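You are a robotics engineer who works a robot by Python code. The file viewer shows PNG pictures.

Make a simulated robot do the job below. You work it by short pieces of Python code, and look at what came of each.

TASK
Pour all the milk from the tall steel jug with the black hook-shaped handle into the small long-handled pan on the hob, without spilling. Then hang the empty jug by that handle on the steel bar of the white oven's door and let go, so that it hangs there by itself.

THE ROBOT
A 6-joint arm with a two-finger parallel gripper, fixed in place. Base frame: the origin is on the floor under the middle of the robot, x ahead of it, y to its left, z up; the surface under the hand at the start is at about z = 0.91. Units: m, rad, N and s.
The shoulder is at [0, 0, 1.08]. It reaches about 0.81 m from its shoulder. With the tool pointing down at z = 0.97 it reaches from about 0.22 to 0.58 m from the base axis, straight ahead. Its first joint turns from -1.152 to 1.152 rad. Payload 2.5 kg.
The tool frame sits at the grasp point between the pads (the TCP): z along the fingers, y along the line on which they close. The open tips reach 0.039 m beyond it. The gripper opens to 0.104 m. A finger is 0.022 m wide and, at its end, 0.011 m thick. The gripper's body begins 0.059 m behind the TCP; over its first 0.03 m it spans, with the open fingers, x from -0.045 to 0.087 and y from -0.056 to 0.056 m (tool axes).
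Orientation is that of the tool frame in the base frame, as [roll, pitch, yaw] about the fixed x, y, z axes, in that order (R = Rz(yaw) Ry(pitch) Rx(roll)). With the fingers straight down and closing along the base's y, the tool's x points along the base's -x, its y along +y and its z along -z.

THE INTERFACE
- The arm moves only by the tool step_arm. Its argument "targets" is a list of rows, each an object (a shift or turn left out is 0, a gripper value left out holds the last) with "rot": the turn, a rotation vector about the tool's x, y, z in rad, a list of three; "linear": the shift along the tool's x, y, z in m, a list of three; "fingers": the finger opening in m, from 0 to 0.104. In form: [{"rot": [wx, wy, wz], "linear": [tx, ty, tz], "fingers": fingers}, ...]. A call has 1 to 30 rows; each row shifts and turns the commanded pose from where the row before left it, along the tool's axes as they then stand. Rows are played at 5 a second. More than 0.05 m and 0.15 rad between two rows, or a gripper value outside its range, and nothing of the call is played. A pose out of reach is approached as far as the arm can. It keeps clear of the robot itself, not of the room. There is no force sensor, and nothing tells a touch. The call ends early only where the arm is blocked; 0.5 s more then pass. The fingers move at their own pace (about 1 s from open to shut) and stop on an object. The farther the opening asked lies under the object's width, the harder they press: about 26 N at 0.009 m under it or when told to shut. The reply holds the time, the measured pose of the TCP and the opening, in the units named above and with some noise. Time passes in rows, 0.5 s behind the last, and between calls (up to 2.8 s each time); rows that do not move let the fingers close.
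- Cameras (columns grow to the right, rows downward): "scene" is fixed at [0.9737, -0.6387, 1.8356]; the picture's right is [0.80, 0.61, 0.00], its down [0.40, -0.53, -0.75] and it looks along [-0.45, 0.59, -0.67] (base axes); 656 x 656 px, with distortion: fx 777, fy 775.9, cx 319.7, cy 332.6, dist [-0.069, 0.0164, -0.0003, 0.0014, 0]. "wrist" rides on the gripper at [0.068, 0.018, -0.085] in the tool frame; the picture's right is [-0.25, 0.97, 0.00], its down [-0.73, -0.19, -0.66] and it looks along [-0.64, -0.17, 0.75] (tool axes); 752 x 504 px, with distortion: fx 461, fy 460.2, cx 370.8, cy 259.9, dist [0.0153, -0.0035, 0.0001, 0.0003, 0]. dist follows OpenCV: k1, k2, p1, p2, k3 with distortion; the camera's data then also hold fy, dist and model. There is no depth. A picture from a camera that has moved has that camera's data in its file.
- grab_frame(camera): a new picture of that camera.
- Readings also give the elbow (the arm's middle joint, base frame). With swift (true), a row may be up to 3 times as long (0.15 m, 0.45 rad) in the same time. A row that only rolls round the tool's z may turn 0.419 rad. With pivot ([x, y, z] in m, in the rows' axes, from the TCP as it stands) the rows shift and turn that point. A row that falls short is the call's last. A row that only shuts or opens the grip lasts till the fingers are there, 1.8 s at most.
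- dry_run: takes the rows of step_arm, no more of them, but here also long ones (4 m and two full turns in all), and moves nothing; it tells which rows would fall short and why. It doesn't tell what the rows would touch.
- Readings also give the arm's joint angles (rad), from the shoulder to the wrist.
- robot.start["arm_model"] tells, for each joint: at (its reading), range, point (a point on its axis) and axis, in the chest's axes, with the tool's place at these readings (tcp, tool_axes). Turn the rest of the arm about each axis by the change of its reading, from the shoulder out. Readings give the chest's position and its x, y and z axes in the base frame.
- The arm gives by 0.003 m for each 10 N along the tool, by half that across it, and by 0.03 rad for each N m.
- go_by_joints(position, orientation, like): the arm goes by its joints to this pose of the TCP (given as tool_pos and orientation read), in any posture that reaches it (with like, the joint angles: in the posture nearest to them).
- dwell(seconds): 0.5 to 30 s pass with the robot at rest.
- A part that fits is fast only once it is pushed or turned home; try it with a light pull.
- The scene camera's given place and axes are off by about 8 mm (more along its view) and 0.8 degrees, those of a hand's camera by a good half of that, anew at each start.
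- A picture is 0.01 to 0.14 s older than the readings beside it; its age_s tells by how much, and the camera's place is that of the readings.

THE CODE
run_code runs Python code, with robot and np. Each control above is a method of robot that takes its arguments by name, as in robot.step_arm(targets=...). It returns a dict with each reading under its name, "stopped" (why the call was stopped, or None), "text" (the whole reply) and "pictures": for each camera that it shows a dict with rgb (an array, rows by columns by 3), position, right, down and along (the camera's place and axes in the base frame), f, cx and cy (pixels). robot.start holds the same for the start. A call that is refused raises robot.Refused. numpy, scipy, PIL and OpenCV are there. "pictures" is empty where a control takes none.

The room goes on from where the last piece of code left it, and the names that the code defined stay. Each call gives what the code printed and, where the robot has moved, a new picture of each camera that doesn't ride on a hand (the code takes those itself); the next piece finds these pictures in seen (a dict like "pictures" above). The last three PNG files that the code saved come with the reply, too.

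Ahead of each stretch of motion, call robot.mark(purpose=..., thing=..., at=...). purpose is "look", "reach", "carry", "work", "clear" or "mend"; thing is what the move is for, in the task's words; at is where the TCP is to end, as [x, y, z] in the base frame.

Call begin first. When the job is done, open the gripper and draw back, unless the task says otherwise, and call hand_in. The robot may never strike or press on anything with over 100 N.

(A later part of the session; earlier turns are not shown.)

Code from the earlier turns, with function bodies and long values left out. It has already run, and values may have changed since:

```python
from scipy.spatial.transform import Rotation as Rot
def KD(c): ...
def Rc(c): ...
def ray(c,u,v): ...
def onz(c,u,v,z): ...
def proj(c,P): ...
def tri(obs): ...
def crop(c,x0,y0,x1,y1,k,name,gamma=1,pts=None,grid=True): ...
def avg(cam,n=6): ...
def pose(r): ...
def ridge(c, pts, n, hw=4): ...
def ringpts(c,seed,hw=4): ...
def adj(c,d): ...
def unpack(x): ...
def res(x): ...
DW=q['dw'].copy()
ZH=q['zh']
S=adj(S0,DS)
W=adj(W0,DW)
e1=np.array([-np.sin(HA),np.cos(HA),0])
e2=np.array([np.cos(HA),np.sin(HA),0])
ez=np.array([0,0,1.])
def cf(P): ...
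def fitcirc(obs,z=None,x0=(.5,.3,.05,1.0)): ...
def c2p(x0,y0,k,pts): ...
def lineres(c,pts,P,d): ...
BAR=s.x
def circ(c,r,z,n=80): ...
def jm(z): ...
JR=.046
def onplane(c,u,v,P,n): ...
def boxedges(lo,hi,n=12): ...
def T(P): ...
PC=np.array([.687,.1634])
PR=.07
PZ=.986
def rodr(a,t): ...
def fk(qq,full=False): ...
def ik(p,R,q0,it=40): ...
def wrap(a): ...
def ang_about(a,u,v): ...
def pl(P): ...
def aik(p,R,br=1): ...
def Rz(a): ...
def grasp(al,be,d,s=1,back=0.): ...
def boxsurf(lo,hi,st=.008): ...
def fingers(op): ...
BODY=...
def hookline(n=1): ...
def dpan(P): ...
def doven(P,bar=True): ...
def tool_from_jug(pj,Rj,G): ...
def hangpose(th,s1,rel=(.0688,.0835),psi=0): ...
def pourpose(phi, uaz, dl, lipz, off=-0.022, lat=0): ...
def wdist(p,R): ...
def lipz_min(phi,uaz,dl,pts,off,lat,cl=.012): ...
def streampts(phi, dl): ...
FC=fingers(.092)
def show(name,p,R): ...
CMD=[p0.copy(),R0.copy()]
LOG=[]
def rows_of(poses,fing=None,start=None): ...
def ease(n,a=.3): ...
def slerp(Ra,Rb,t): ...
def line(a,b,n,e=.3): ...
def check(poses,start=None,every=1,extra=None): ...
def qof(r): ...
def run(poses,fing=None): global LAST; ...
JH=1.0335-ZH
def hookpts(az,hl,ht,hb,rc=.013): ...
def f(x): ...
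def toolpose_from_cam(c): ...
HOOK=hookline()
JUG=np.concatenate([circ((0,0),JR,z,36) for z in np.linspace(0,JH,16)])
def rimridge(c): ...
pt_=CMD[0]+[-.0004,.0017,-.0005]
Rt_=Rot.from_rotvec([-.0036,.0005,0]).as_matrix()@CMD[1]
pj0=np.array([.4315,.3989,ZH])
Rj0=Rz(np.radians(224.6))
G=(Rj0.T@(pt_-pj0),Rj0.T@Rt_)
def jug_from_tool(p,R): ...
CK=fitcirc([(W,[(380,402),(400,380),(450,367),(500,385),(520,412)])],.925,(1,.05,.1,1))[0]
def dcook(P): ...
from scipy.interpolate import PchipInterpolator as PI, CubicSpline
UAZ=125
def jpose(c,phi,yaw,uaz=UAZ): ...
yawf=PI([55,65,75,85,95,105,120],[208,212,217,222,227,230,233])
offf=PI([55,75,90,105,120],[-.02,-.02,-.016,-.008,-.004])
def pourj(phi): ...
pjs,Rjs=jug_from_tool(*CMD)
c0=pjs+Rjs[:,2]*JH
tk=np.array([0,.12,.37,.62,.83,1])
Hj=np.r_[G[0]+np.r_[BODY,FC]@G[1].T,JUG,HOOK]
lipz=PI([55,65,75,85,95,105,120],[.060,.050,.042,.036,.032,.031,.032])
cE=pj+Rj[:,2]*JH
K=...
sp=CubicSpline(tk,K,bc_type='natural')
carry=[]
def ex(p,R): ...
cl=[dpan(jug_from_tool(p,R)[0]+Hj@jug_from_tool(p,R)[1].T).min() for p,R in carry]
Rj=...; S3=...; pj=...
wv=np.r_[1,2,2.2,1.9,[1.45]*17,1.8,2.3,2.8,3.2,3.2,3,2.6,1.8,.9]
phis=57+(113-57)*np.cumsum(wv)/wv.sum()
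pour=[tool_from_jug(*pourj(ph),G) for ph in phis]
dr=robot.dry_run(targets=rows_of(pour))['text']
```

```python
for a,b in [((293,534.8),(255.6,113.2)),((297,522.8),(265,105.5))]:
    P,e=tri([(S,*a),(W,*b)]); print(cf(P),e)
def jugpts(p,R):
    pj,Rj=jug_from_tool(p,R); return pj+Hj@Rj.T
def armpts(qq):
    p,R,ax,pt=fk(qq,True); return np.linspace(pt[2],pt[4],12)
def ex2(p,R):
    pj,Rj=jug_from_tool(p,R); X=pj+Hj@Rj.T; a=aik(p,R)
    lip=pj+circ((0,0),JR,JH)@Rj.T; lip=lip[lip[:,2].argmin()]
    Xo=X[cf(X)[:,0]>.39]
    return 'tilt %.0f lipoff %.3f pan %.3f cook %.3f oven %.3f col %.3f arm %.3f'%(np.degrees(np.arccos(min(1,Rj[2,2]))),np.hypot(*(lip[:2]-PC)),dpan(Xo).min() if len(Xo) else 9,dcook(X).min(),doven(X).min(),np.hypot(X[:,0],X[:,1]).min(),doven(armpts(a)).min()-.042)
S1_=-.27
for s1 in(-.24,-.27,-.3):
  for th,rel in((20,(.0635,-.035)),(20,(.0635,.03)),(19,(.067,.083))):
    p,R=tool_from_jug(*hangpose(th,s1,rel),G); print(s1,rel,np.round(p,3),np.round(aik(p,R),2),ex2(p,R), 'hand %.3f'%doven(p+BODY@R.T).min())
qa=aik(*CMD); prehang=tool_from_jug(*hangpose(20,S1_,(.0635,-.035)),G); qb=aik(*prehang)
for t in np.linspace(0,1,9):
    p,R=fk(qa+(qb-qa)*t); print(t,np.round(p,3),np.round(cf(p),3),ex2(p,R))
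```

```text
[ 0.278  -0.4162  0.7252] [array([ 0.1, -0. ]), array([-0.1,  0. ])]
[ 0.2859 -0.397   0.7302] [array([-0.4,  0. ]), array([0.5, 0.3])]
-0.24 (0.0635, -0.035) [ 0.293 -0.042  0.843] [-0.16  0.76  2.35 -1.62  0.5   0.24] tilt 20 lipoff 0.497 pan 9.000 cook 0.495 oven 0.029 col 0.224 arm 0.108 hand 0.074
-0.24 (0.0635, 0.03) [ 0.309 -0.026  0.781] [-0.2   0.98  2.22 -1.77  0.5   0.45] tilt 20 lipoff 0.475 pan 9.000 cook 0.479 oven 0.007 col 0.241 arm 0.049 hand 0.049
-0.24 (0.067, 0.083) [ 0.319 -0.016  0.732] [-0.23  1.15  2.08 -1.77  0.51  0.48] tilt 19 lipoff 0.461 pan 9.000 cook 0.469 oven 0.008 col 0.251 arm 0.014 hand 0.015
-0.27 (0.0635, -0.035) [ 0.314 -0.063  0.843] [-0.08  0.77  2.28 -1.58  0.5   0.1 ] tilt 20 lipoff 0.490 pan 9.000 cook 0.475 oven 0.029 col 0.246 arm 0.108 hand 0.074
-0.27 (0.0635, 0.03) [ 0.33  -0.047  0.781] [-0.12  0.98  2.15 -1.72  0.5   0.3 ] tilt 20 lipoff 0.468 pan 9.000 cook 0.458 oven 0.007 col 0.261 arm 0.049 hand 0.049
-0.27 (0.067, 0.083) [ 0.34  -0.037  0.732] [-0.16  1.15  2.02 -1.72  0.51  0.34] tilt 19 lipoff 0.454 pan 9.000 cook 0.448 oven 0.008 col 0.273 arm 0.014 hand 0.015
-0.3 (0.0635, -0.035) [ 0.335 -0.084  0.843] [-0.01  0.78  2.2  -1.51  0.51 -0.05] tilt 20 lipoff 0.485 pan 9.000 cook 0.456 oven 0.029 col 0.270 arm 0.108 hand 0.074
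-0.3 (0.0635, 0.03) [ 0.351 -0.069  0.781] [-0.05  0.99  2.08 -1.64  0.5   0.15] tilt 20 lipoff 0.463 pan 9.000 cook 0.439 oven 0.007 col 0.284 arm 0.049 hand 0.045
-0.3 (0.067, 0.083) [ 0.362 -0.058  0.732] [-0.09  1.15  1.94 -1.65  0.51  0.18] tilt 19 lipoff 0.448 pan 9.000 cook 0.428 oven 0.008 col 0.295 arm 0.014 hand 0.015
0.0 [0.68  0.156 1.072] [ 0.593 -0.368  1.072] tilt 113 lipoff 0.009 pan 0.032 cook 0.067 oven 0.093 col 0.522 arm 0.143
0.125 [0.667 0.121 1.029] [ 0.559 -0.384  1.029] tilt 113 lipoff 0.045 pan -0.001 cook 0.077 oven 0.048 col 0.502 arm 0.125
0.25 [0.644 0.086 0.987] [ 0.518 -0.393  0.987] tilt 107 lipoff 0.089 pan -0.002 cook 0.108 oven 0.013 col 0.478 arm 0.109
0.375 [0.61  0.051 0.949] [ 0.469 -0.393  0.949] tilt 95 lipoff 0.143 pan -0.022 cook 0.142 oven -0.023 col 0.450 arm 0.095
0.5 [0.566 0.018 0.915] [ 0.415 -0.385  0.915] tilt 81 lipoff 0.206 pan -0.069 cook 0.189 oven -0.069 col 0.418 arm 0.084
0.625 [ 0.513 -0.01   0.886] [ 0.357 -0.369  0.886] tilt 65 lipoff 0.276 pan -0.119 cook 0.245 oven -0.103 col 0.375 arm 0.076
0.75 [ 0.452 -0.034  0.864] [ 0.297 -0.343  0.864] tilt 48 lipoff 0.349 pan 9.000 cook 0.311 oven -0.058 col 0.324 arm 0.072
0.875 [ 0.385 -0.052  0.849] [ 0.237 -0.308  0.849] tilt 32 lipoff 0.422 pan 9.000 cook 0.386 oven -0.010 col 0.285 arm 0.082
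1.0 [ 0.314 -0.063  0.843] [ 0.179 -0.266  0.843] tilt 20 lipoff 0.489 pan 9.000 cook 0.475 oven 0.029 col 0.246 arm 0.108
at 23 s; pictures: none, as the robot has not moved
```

```python
from scipy.spatial.transform import RotationSpline
def w_(c): return c[0]*e2+c[1]*e1+c[2]*ez
S1_=-.26
prehang=tool_from_jug(*hangpose(20,S1_,(.0635,-.03)),G)
k1=tool_from_jug(*pourpose(86,UAZ,UAZ-236,PZ+.06,0,.012),G)
print(np.degrees(Rot.from_matrix(k1[1].T@prehang[1]).magnitude()),np.degrees(Rot.from_matrix(k1[1].T@CMD[1]).magnitude()))
tk=np.array([0,.17,.42,.66,.85,1])
Pk=np.array([CMD[0],k1[0],w_([.43,-.36,1.115]),w_([.245,-.305,1.06]),w_([.18,-.268,.94]),prehang[0]])
Rk=[CMD[1],k1[1]]+[slerp(k1[1],prehang[1],t) for t in(.38,.74,.94)]+[prehang[1]]
sp=CubicSpline(tk,Pk,bc_type='natural'); rs=RotationSpline(tk,Rot.from_matrix(Rk))
carry2=[(sp(t),rs(t).as_matrix()) for t in np.clip(ease(30,.2),0,1)]
check(carry2,extra=ex2)
print(robot.dry_run(targets=rows_of(carry2))['text'])
```

```text
158.7171728902897 27.319501547438048
n 30 max lin 0.034 rot 0.203
0 [0.681 0.156 1.073] wd 0.565 [-0.48  1.12  0.9  -2.    1.16  2.35] tilt 112 lipoff 0.008 pan 0.034 cook 0.066 oven 0.095 col 0.523 arm 0.146
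1 [0.683 0.155 1.075] wd 0.568 [-0.47  1.12  0.87 -1.92  1.13  2.31] tilt 110 lipoff 0.005 pan 0.038 cook 0.064 oven 0.102 col 0.525 arm 0.157
2 [0.686 0.153 1.078] wd 0.573 [-0.46  1.11  0.81 -1.79  1.09  2.23] tilt 106 lipoff 0.004 pan 0.039 cook 0.061 oven 0.107 col 0.529 arm 0.174
3 [0.689 0.15  1.083] wd 0.580 [-0.44  1.11  0.73 -1.62  1.08  2.1 ] tilt 100 lipoff 0.003 pan 0.041 cook 0.059 oven 0.109 col 0.533 arm 0.197
4 [0.69  0.146 1.088] wd 0.587 [-0.42  1.11  0.64 -1.42  1.08  1.94] tilt 94 lipoff 0.002 pan 0.043 cook 0.059 oven 0.111 col 0.537 arm 0.221
5 [0.689 0.14  1.094] wd 0.591 [-0.4   1.1   0.58 -1.26  1.1   1.79] tilt 88 lipoff 0.007 pan 0.046 cook 0.062 oven 0.115 col 0.536 arm 0.244
6 [0.682 0.132 1.099] wd 0.588 [-0.37  1.04  0.63 -1.13  1.08  1.66] tilt 85 lipoff 0.017 pan 0.049 cook 0.068 oven 0.120 col 0.529 arm 0.264
7 [0.67  0.122 1.104] wd 0.578 [-0.34  0.95  0.75 -1.03  1.02  1.55] tilt 83 lipoff 0.035 pan 0.057 cook 0.078 oven 0.122 col 0.515 arm 0.279
8 [0.654 0.109 1.108] wd 0.564 [-0.31  0.86  0.9  -0.94  0.95  1.39] tilt 82 lipoff 0.059 pan 0.062 cook 0.091 oven 0.125 col 0.497 arm 0.292
9 [0.634 0.095 1.112] wd 0.547 [-0.28  0.76  1.05 -0.85  0.88  1.2 ] tilt 81 lipoff 0.089 pan 0.066 cook 0.108 oven 0.127 col 0.474 arm 0.302
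10 [0.611 0.08  1.114] wd 0.528 [-0.24  0.67  1.19 -0.76  0.82  0.96] tilt 80 lipoff 0.120 pan 0.071 cook 0.130 oven 0.128 col 0.451 arm 0.312
11 [0.585 0.063 1.115] wd 0.509 [-0.21  0.58  1.32 -0.67  0.78  0.7 ] tilt 78 lipoff 0.157 pan 0.073 cook 0.156 oven 0.126 col 0.428 arm 0.319
12 [0.557 0.046 1.115] wd 0.491 [-0.17  0.51  1.43 -0.58  0.77  0.43] tilt 75 lipoff 0.193 pan 0.075 cook 0.187 oven 0.121 col 0.404 arm 0.326
13 [0.529 0.029 1.113] wd 0.474 [-0.13  0.44  1.52 -0.52  0.79  0.17] tilt 71 lipoff 0.232 pan 0.085 cook 0.219 oven 0.113 col 0.384 arm 0.330
14 [0.499 0.012 1.108] wd 0.457 [-0.1   0.38  1.61 -0.48  0.81 -0.06] tilt 67 lipoff 0.272 pan 0.102 cook 0.252 oven 0.103 col 0.363 arm 0.333
15 [ 0.47  -0.004  1.101] wd 0.440 [-0.06  0.33  1.7  -0.47  0.84 -0.26] tilt 62 lipoff 0.310 pan 0.097 cook 0.285 oven 0.091 col 0.338 arm 0.333
16 [ 0.442 -0.019  1.091] wd 0.423 [-0.04  0.29  1.78 -0.47  0.86 -0.43] tilt 57 lipoff 0.345 pan 0.115 cook 0.318 oven 0.076 col 0.312 arm 0.329
17 [ 0.415 -0.032  1.078] wd 0.405 [-0.01  0.26  1.86 -0.5   0.87 -0.56] tilt 52 lipoff 0.380 pan 9.000 cook 0.346 oven 0.061 col 0.291 arm 0.322
18 [ 0.391 -0.043  1.062] wd 0.386 [ 0.    0.24  1.95 -0.54  0.85 -0.65] tilt 47 lipoff 0.409 pan 9.000 cook 0.371 oven 0.055 col 0.275 arm 0.311
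19 [ 0.37  -0.051  1.042] wd 0.366 [ 0.01  0.24  2.03 -0.59  0.82 -0.71] tilt 42 lipoff 0.434 pan 9.000 cook 0.394 oven 0.053 col 0.263 arm 0.294
20 [ 0.351 -0.057  1.019] wd 0.347 [ 0.    0.26  2.11 -0.66  0.76 -0.72] tilt 37 lipoff 0.455 pan 9.000 cook 0.415 oven 0.049 col 0.256 arm 0.274
21 [ 0.336 -0.061  0.993] wd 0.329 [-0.01  0.3   2.19 -0.75  0.7  -0.68] tilt 33 lipoff 0.470 pan 9.000 cook 0.434 oven 0.048 col 0.251 arm 0.250
22 [ 0.325 -0.063  0.967] wd 0.314 [-0.02  0.36  2.25 -0.87  0.63 -0.59] tilt 29 lipoff 0.482 pan 9.000 cook 0.451 oven 0.048 col 0.247 arm 0.225
23 [ 0.316 -0.063  0.939] wd 0.302 [-0.04  0.43  2.29 -1.02  0.58 -0.45] tilt 26 lipoff 0.489 pan 9.000 cook 0.463 oven 0.046 col 0.246 arm 0.199
24 [ 0.311 -0.062  0.913] wd 0.296 [-0.06  0.52  2.32 -1.18  0.53 -0.28] tilt 24 lipoff 0.492 pan 9.000 cook 0.471 oven 0.049 col 0.241 arm 0.173
25 [ 0.309 -0.06   0.888] wd 0.294 [-0.07  0.6   2.32 -1.33  0.51 -0.12] tilt 23 lipoff 0.493 pan 9.000 cook 0.475 oven 0.050 col 0.240 arm 0.150
26 [ 0.308 -0.058  0.867] wd 0.296 [-0.09  0.67  2.32 -1.46  0.5   0.02] tilt 22 lipoff 0.492 pan 9.000 cook 0.478 oven 0.049 col 0.239 arm 0.130
27 [ 0.308 -0.056  0.851] wd 0.298 [-0.1   0.73  2.31 -1.54  0.5   0.11] tilt 21 lipoff 0.491 pan 9.000 cook 0.479 oven 0.035 col 0.240 arm 0.115
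28 [ 0.308 -0.055  0.841] wd 0.300 [-0.1   0.77  2.3  -1.59  0.5   0.15] tilt 20 lipoff 0.491 pan 9.000 cook 0.480 oven 0.027 col 0.240 arm 0.106
29 [ 0.308 -0.055  0.838] wd 0.301 [-0.11  0.78  2.3  -1.61  0.5   0.17] tilt 20 lipoff 0.490 pan 9.000 cook 0.480 oven 0.025 col 0.240 arm 0.103
every row is in reach
at 23 s; pictures: scene
```

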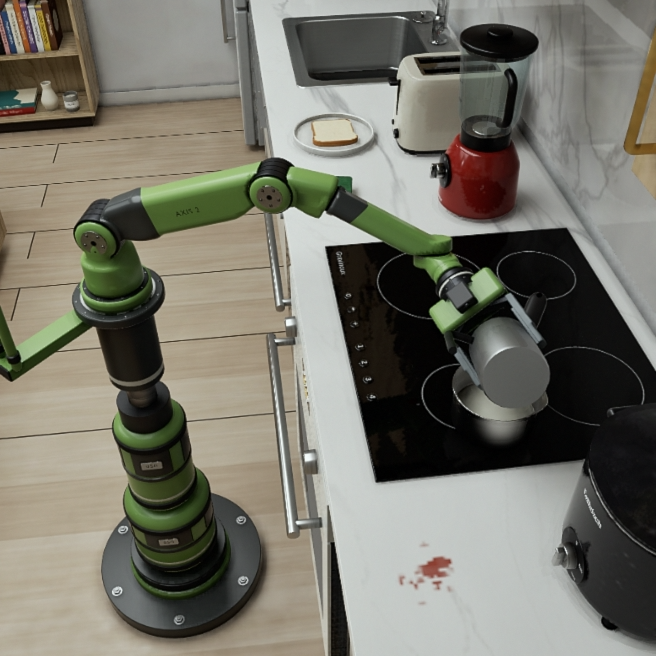

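```python
def repace(fn,n,a=.15,wl=.05,wr=.15):
    tt=np.linspace(0,1,400); P=[fn(t) for t in tt]
    ds=[((np.linalg.norm(P[i+1][0]-P[i][0])/wl)**3+(Rot.from_matrix(P[i][1].T@P[i+1][1]).magnitude()/wr)**3)**(1/3) for i in range(399)]
    s=np.r_[0,np.cumsum(ds)]; s/=s[-1]
    return [fn(np.interp(e,s,tt)) for e in np.clip(ease(n,a),0,1)]
k1=tool_from_jug(*pourpose(82,UAZ,UAZ-232,PZ+.06,.002,.028),G)
Pk[1]=k1[0]; Rk=[CMD[1],k1[1]]+[slerp(k1[1],prehang[1],t) for t in(.42,.78,.95)]+[prehang[1]]
sp=CubicSpline(tk,Pk,bc_type='natural'); rs=RotationSpline(tk,Rot.from_matrix(Rk))
carry2=repace(lambda t:(sp(t),rs(t).as_matrix()),30,.13,wl=.04)
check(carry2,extra=ex2,every=2)
rows=rows_of(carry2); dr=robot.dry_run(targets=rows)['text']; print(dr)
ok=max(np.linalg.norm(r['rot']) for r in rows)<.15 and max(np.linalg.norm(r['linear']) for r in rows)<.05 and max(wdist(*c) for c in carry2)<.592 and min(doven(jugpts(*c)).min() for c in carry2)>.02
print(ok)
```

```text
n 30 max lin 0.038 rot 0.144
0 [0.68  0.155 1.073] wd 0.564 [-0.47  1.12  0.9  -1.98  1.15  2.35] tilt 111 lipoff 0.009 pan 0.035 cook 0.066 oven 0.097 col 0.522 arm 0.149
2 [0.681 0.145 1.081] wd 0.569 [-0.44  1.06  0.86 -1.68  1.04  2.25] tilt 100 lipoff 0.011 pan 0.036 cook 0.068 oven 0.105 col 0.522 arm 0.193
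4 [0.675 0.128 1.093] wd 0.571 [-0.37  0.97  0.83 -1.2   0.95  1.97] tilt 83 lipoff 0.026 pan 0.040 cook 0.079 oven 0.111 col 0.515 arm 0.252
6 [0.652 0.106 1.105] wd 0.556 [-0.29  0.82  0.98 -0.87  0.86  1.53] tilt 78 lipoff 0.063 pan 0.055 cook 0.096 oven 0.116 col 0.489 arm 0.290
8 [0.627 0.089 1.111] wd 0.540 [-0.24  0.72  1.1  -0.69  0.82  1.12] tilt 77 lipoff 0.098 pan 0.062 cook 0.116 oven 0.120 col 0.465 arm 0.308
10 [0.6   0.072 1.114] wd 0.525 [-0.2   0.64  1.21 -0.57  0.82  0.72] tilt 76 lipoff 0.137 pan 0.065 cook 0.140 oven 0.121 col 0.444 arm 0.321
12 [0.57  0.054 1.115] wd 0.510 [-0.16  0.56  1.31 -0.48  0.85  0.34] tilt 73 lipoff 0.180 pan 0.066 cook 0.173 oven 0.118 col 0.422 arm 0.331
14 [0.534 0.033 1.113] wd 0.492 [-0.12  0.48  1.42 -0.44  0.91 -0.02] tilt 68 lipoff 0.229 pan 0.076 cook 0.213 oven 0.109 col 0.399 arm 0.338
16 [0.492 0.009 1.107] wd 0.469 [-0.08  0.4   1.55 -0.44  0.96 -0.32] tilt 61 lipoff 0.286 pan 0.095 cook 0.261 oven 0.095 col 0.363 arm 0.340
18 [ 0.446 -0.016  1.093] wd 0.440 [-0.04  0.33  1.7  -0.47  0.98 -0.58] tilt 53 lipoff 0.344 pan 0.110 cook 0.314 oven 0.074 col 0.321 arm 0.333
20 [ 0.4   -0.039  1.068] wd 0.404 [-0.01  0.27  1.87 -0.54  0.96 -0.75] tilt 44 lipoff 0.401 pan 9.000 cook 0.362 oven 0.056 col 0.288 arm 0.316
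22 [ 0.358 -0.056  1.028] wd 0.362 [-0.    0.27  2.05 -0.64  0.85 -0.8 ] tilt 36 lipoff 0.448 pan 9.000 cook 0.409 oven 0.052 col 0.265 arm 0.281
24 [ 0.327 -0.063  0.972] wd 0.319 [-0.03  0.35  2.22 -0.85  0.68 -0.66] tilt 28 lipoff 0.480 pan 9.000 cook 0.450 oven 0.049 col 0.252 arm 0.228
26 [ 0.31  -0.061  0.9  ] wd 0.296 [-0.07  0.56  2.32 -1.25  0.53 -0.22] tilt 23 lipoff 0.493 pan 9.000 cook 0.474 oven 0.050 col 0.241 arm 0.160
28 [ 0.308 -0.056  0.846] wd 0.300 [-0.1   0.75  2.3  -1.57  0.5   0.13] tilt 20 lipoff 0.491 pan 9.000 cook 0.480 oven 0.030 col 0.240 arm 0.110
29 [ 0.308 -0.055  0.838] wd 0.301 [-0.11  0.78  2.3  -1.61  0.5   0.17] tilt 20 lipoff 0.490 pan 9.000 cook 0.480 oven 0.025 col 0.240 arm 0.103
every row is in reach
True
at 23 s; pictures: scene
```

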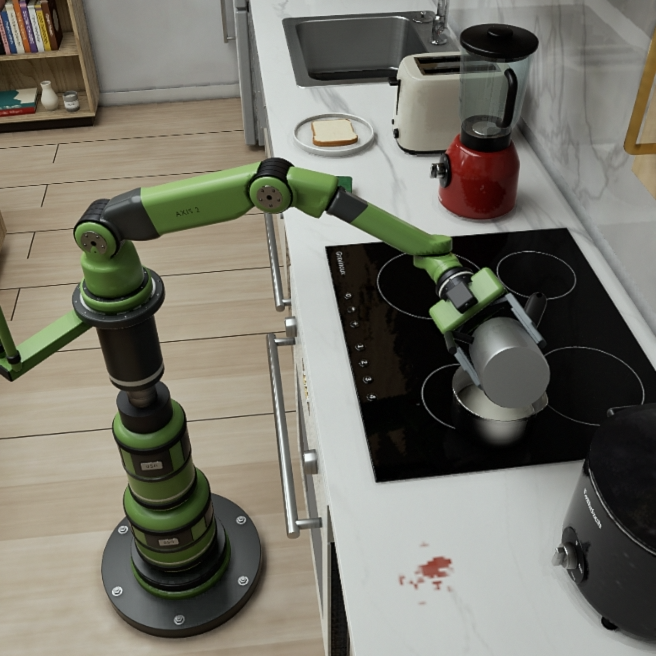

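```python
W4b=avg('wrist',3); r4=LOG[-1]
robot.mark(purpose='carry',thing='empty jug to the oven door bar',at=prehang[0].tolist())
r=run(carry2)
W5=avg('wrist',8); S5=avg('scene',10); W5a=adj(W5,DW)
pj,Rj=jug_from_tool(*pose(r))
barp=np.array([w_([BAR[0],s,BAR[1]]) for s in np.linspace(-.42,.07,100)])
jp=np.r_[pj+np.r_[circ((0,0),JR,JH),circ((0,0),JR,0),HOOK]@Rj.T,barp]
crop(W5,0,0,752,504,2,'a.png',.7,proj(W5a,jp))
crop(S5,170,310,340,550,5,'b.png',.6,proj(S,jp))
crop(S5,400,260,620,500,5,'c.png',.6)
```

```text
t 29.2 stopped None open 0.0912 pos [ 0.309  -0.0556  0.8394] err mm [ 0.7 -0.8  1.5] rot err [ 0.0001  0.0011 -0.0035] q [-0.105  0.778  2.292 -1.587  0.506  0.143]
at 29 s; pictures: scene, a.png, b.png, c.png
```

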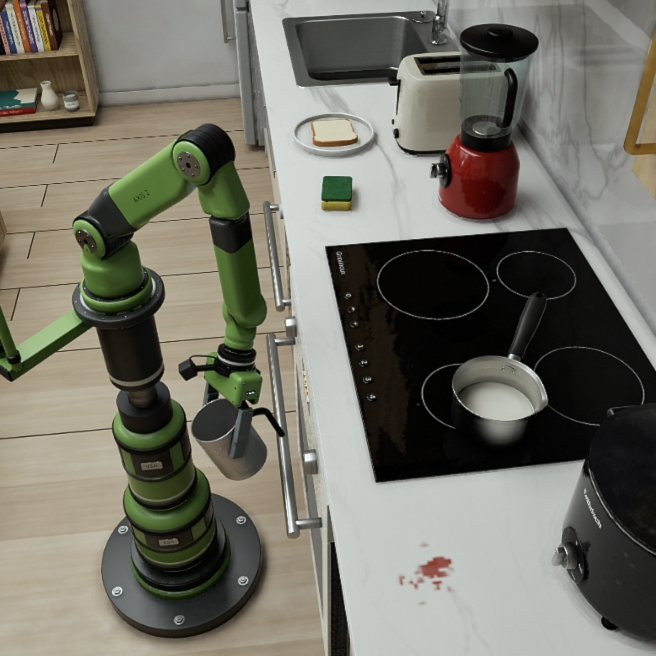

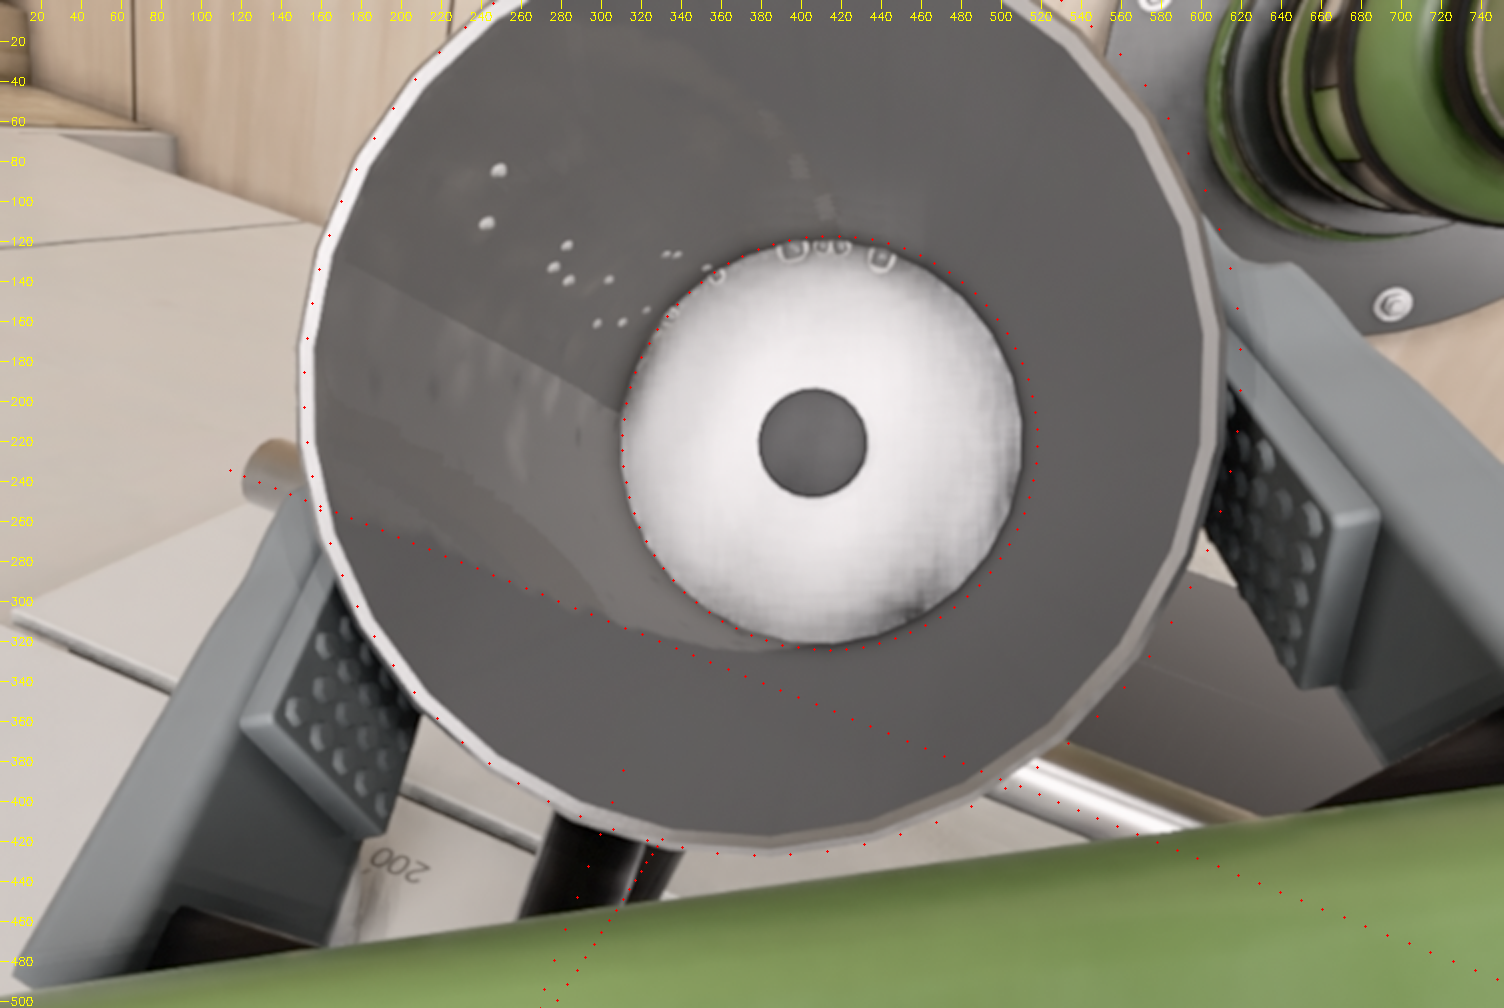

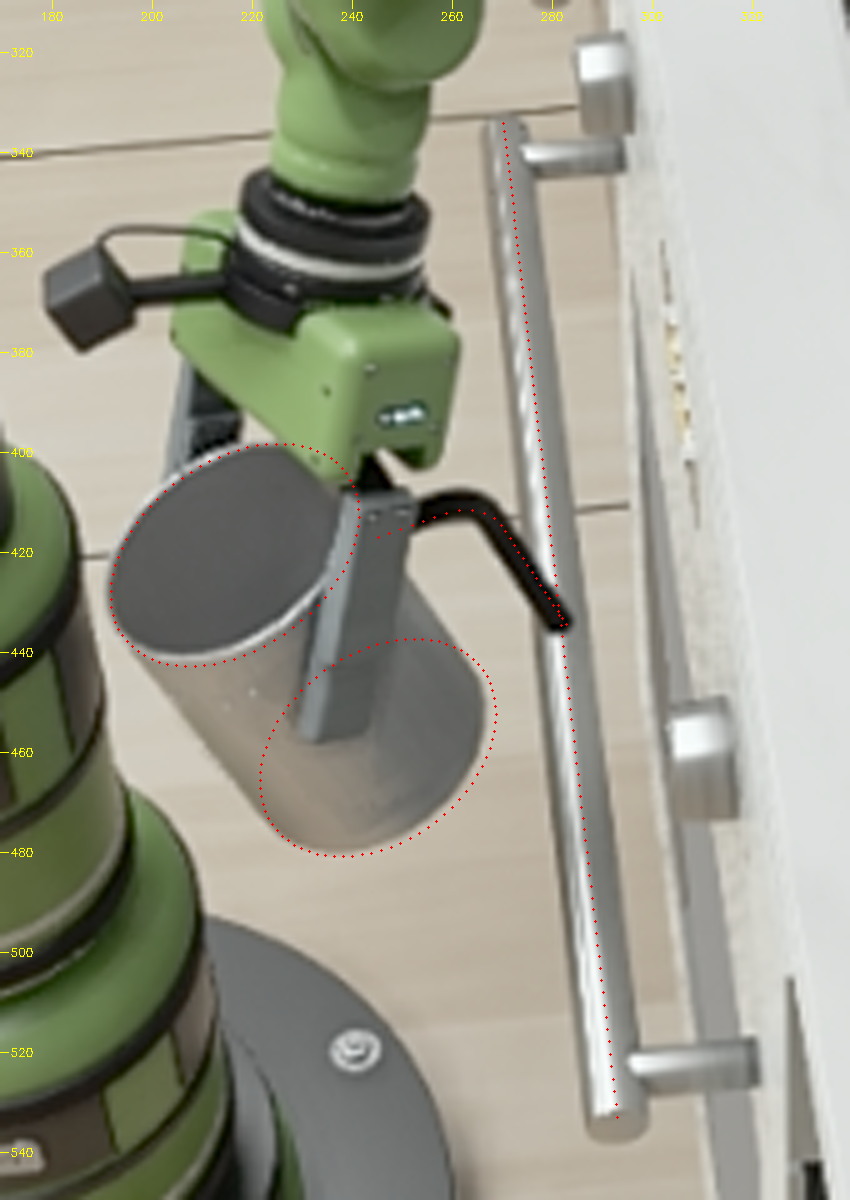

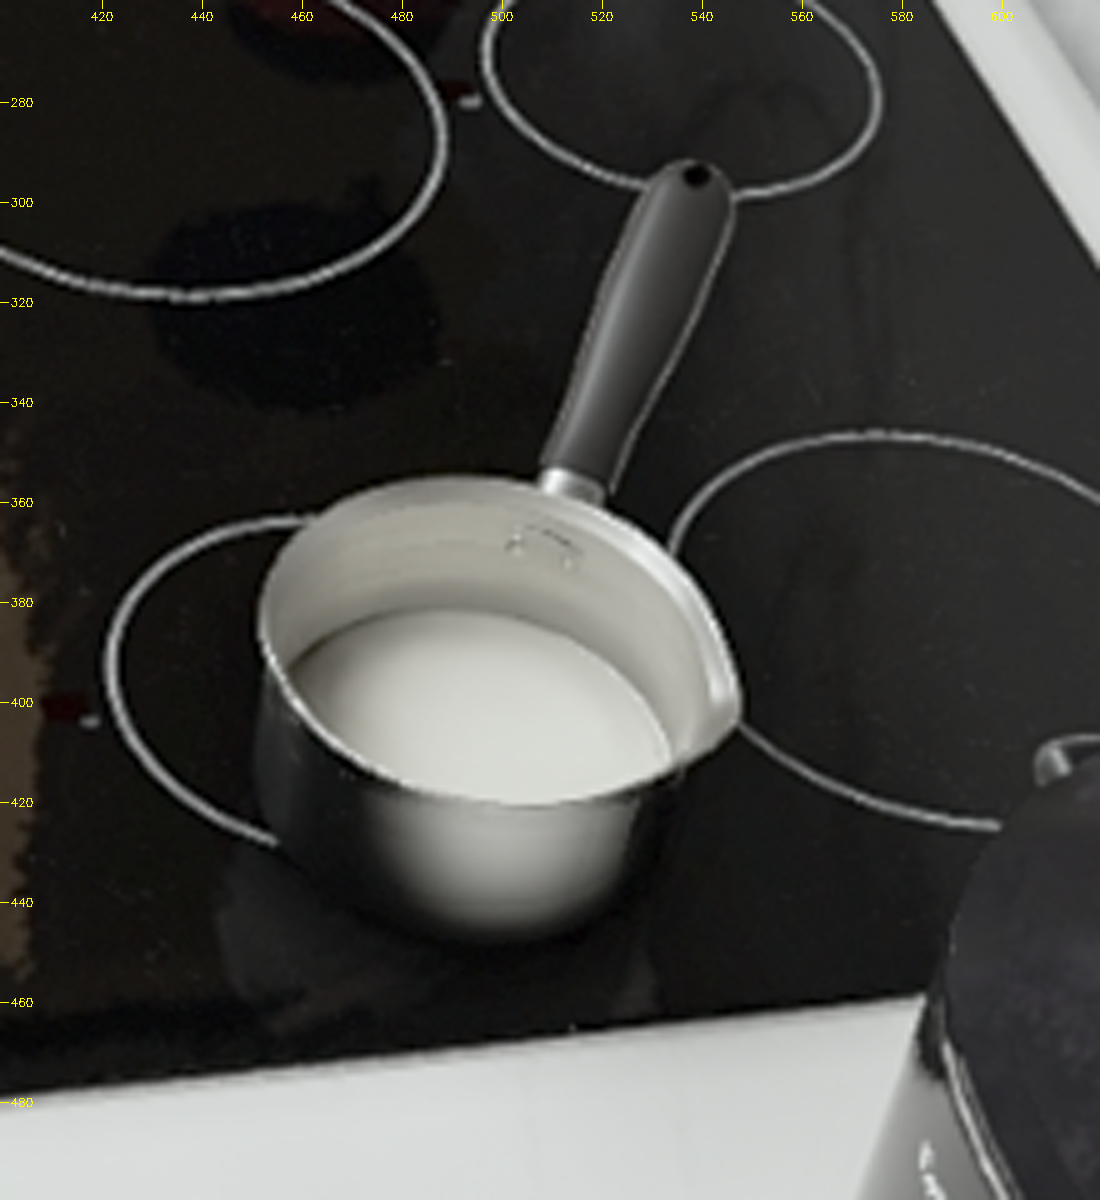

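```python
crop(W5,105,200,175,275,14,'a.png',1.3)
crop(W5,480,355,650,435,8,'b.png',1.2)
crop(S5,180,385,300,490,10,'c.png',.8)
```

```text
at 29 s; pictures: a.png, b.png, c.png
```

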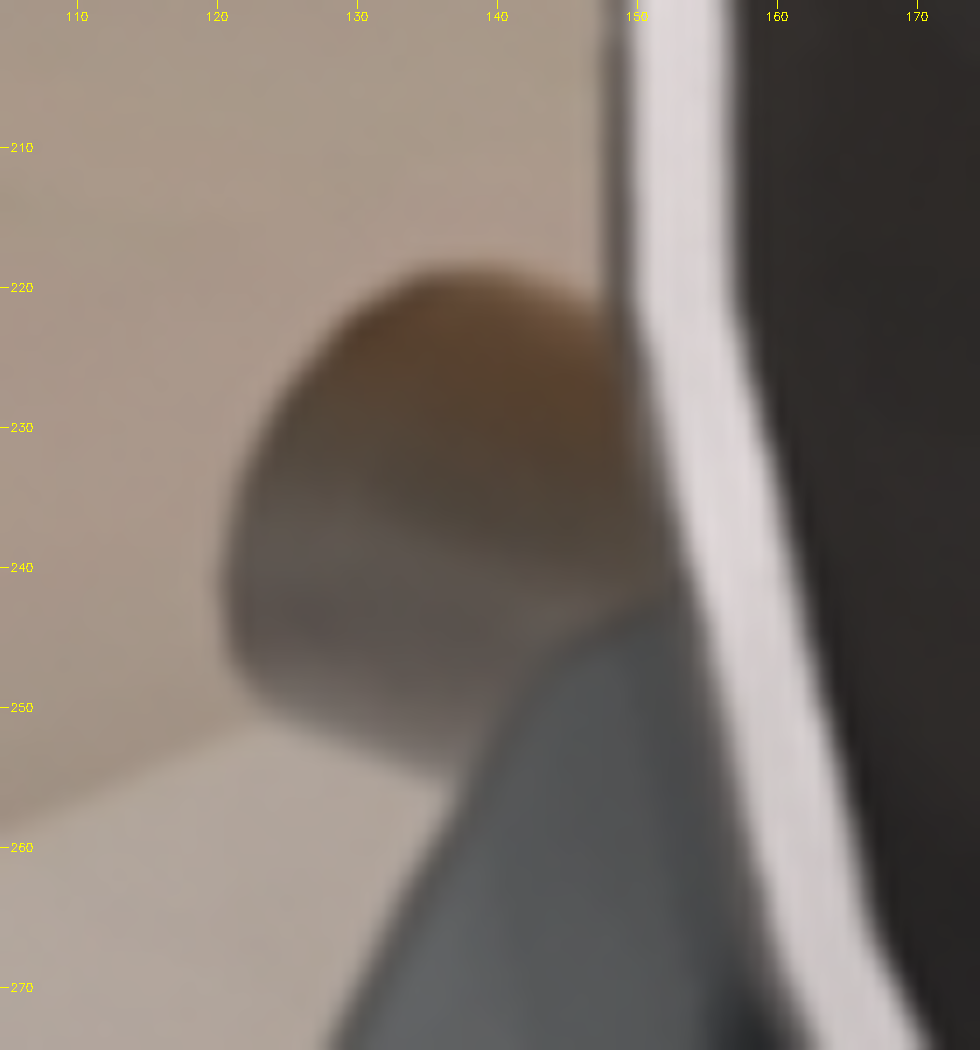

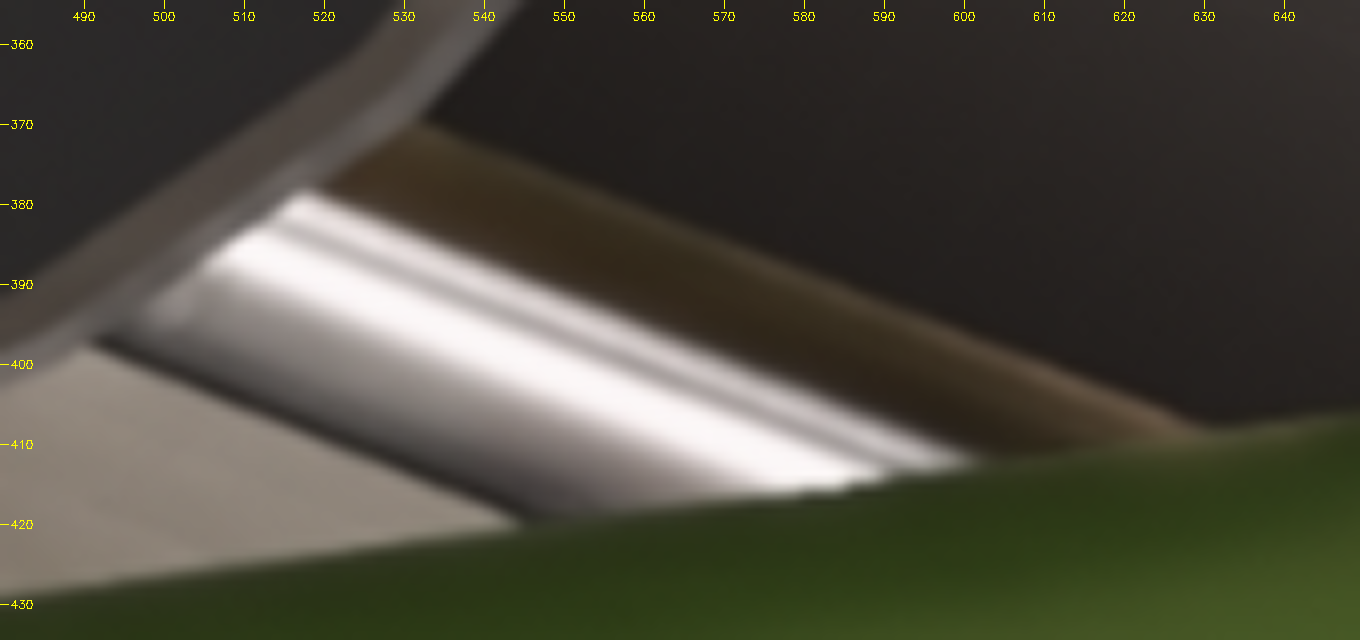

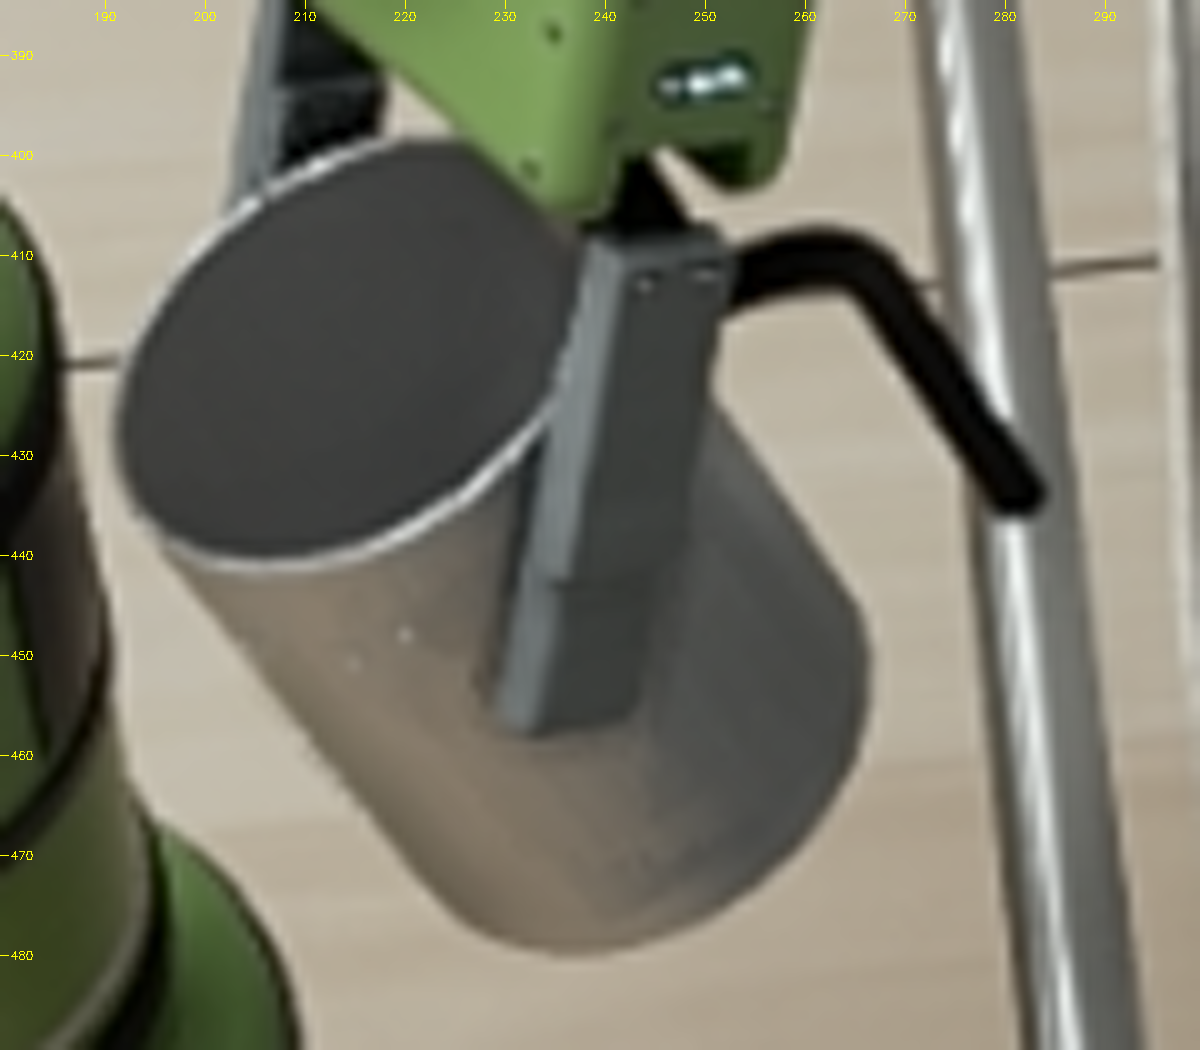

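```python
crop(S3,430,345,560,460,9,'a.png',.55)
crop(S5,275,500,335,550,16,'b.png',1)
crop(W5,240,385,360,475,9,'c.png',.5)
```

```text
at 29 s; pictures: a.png, b.png, c.png
```

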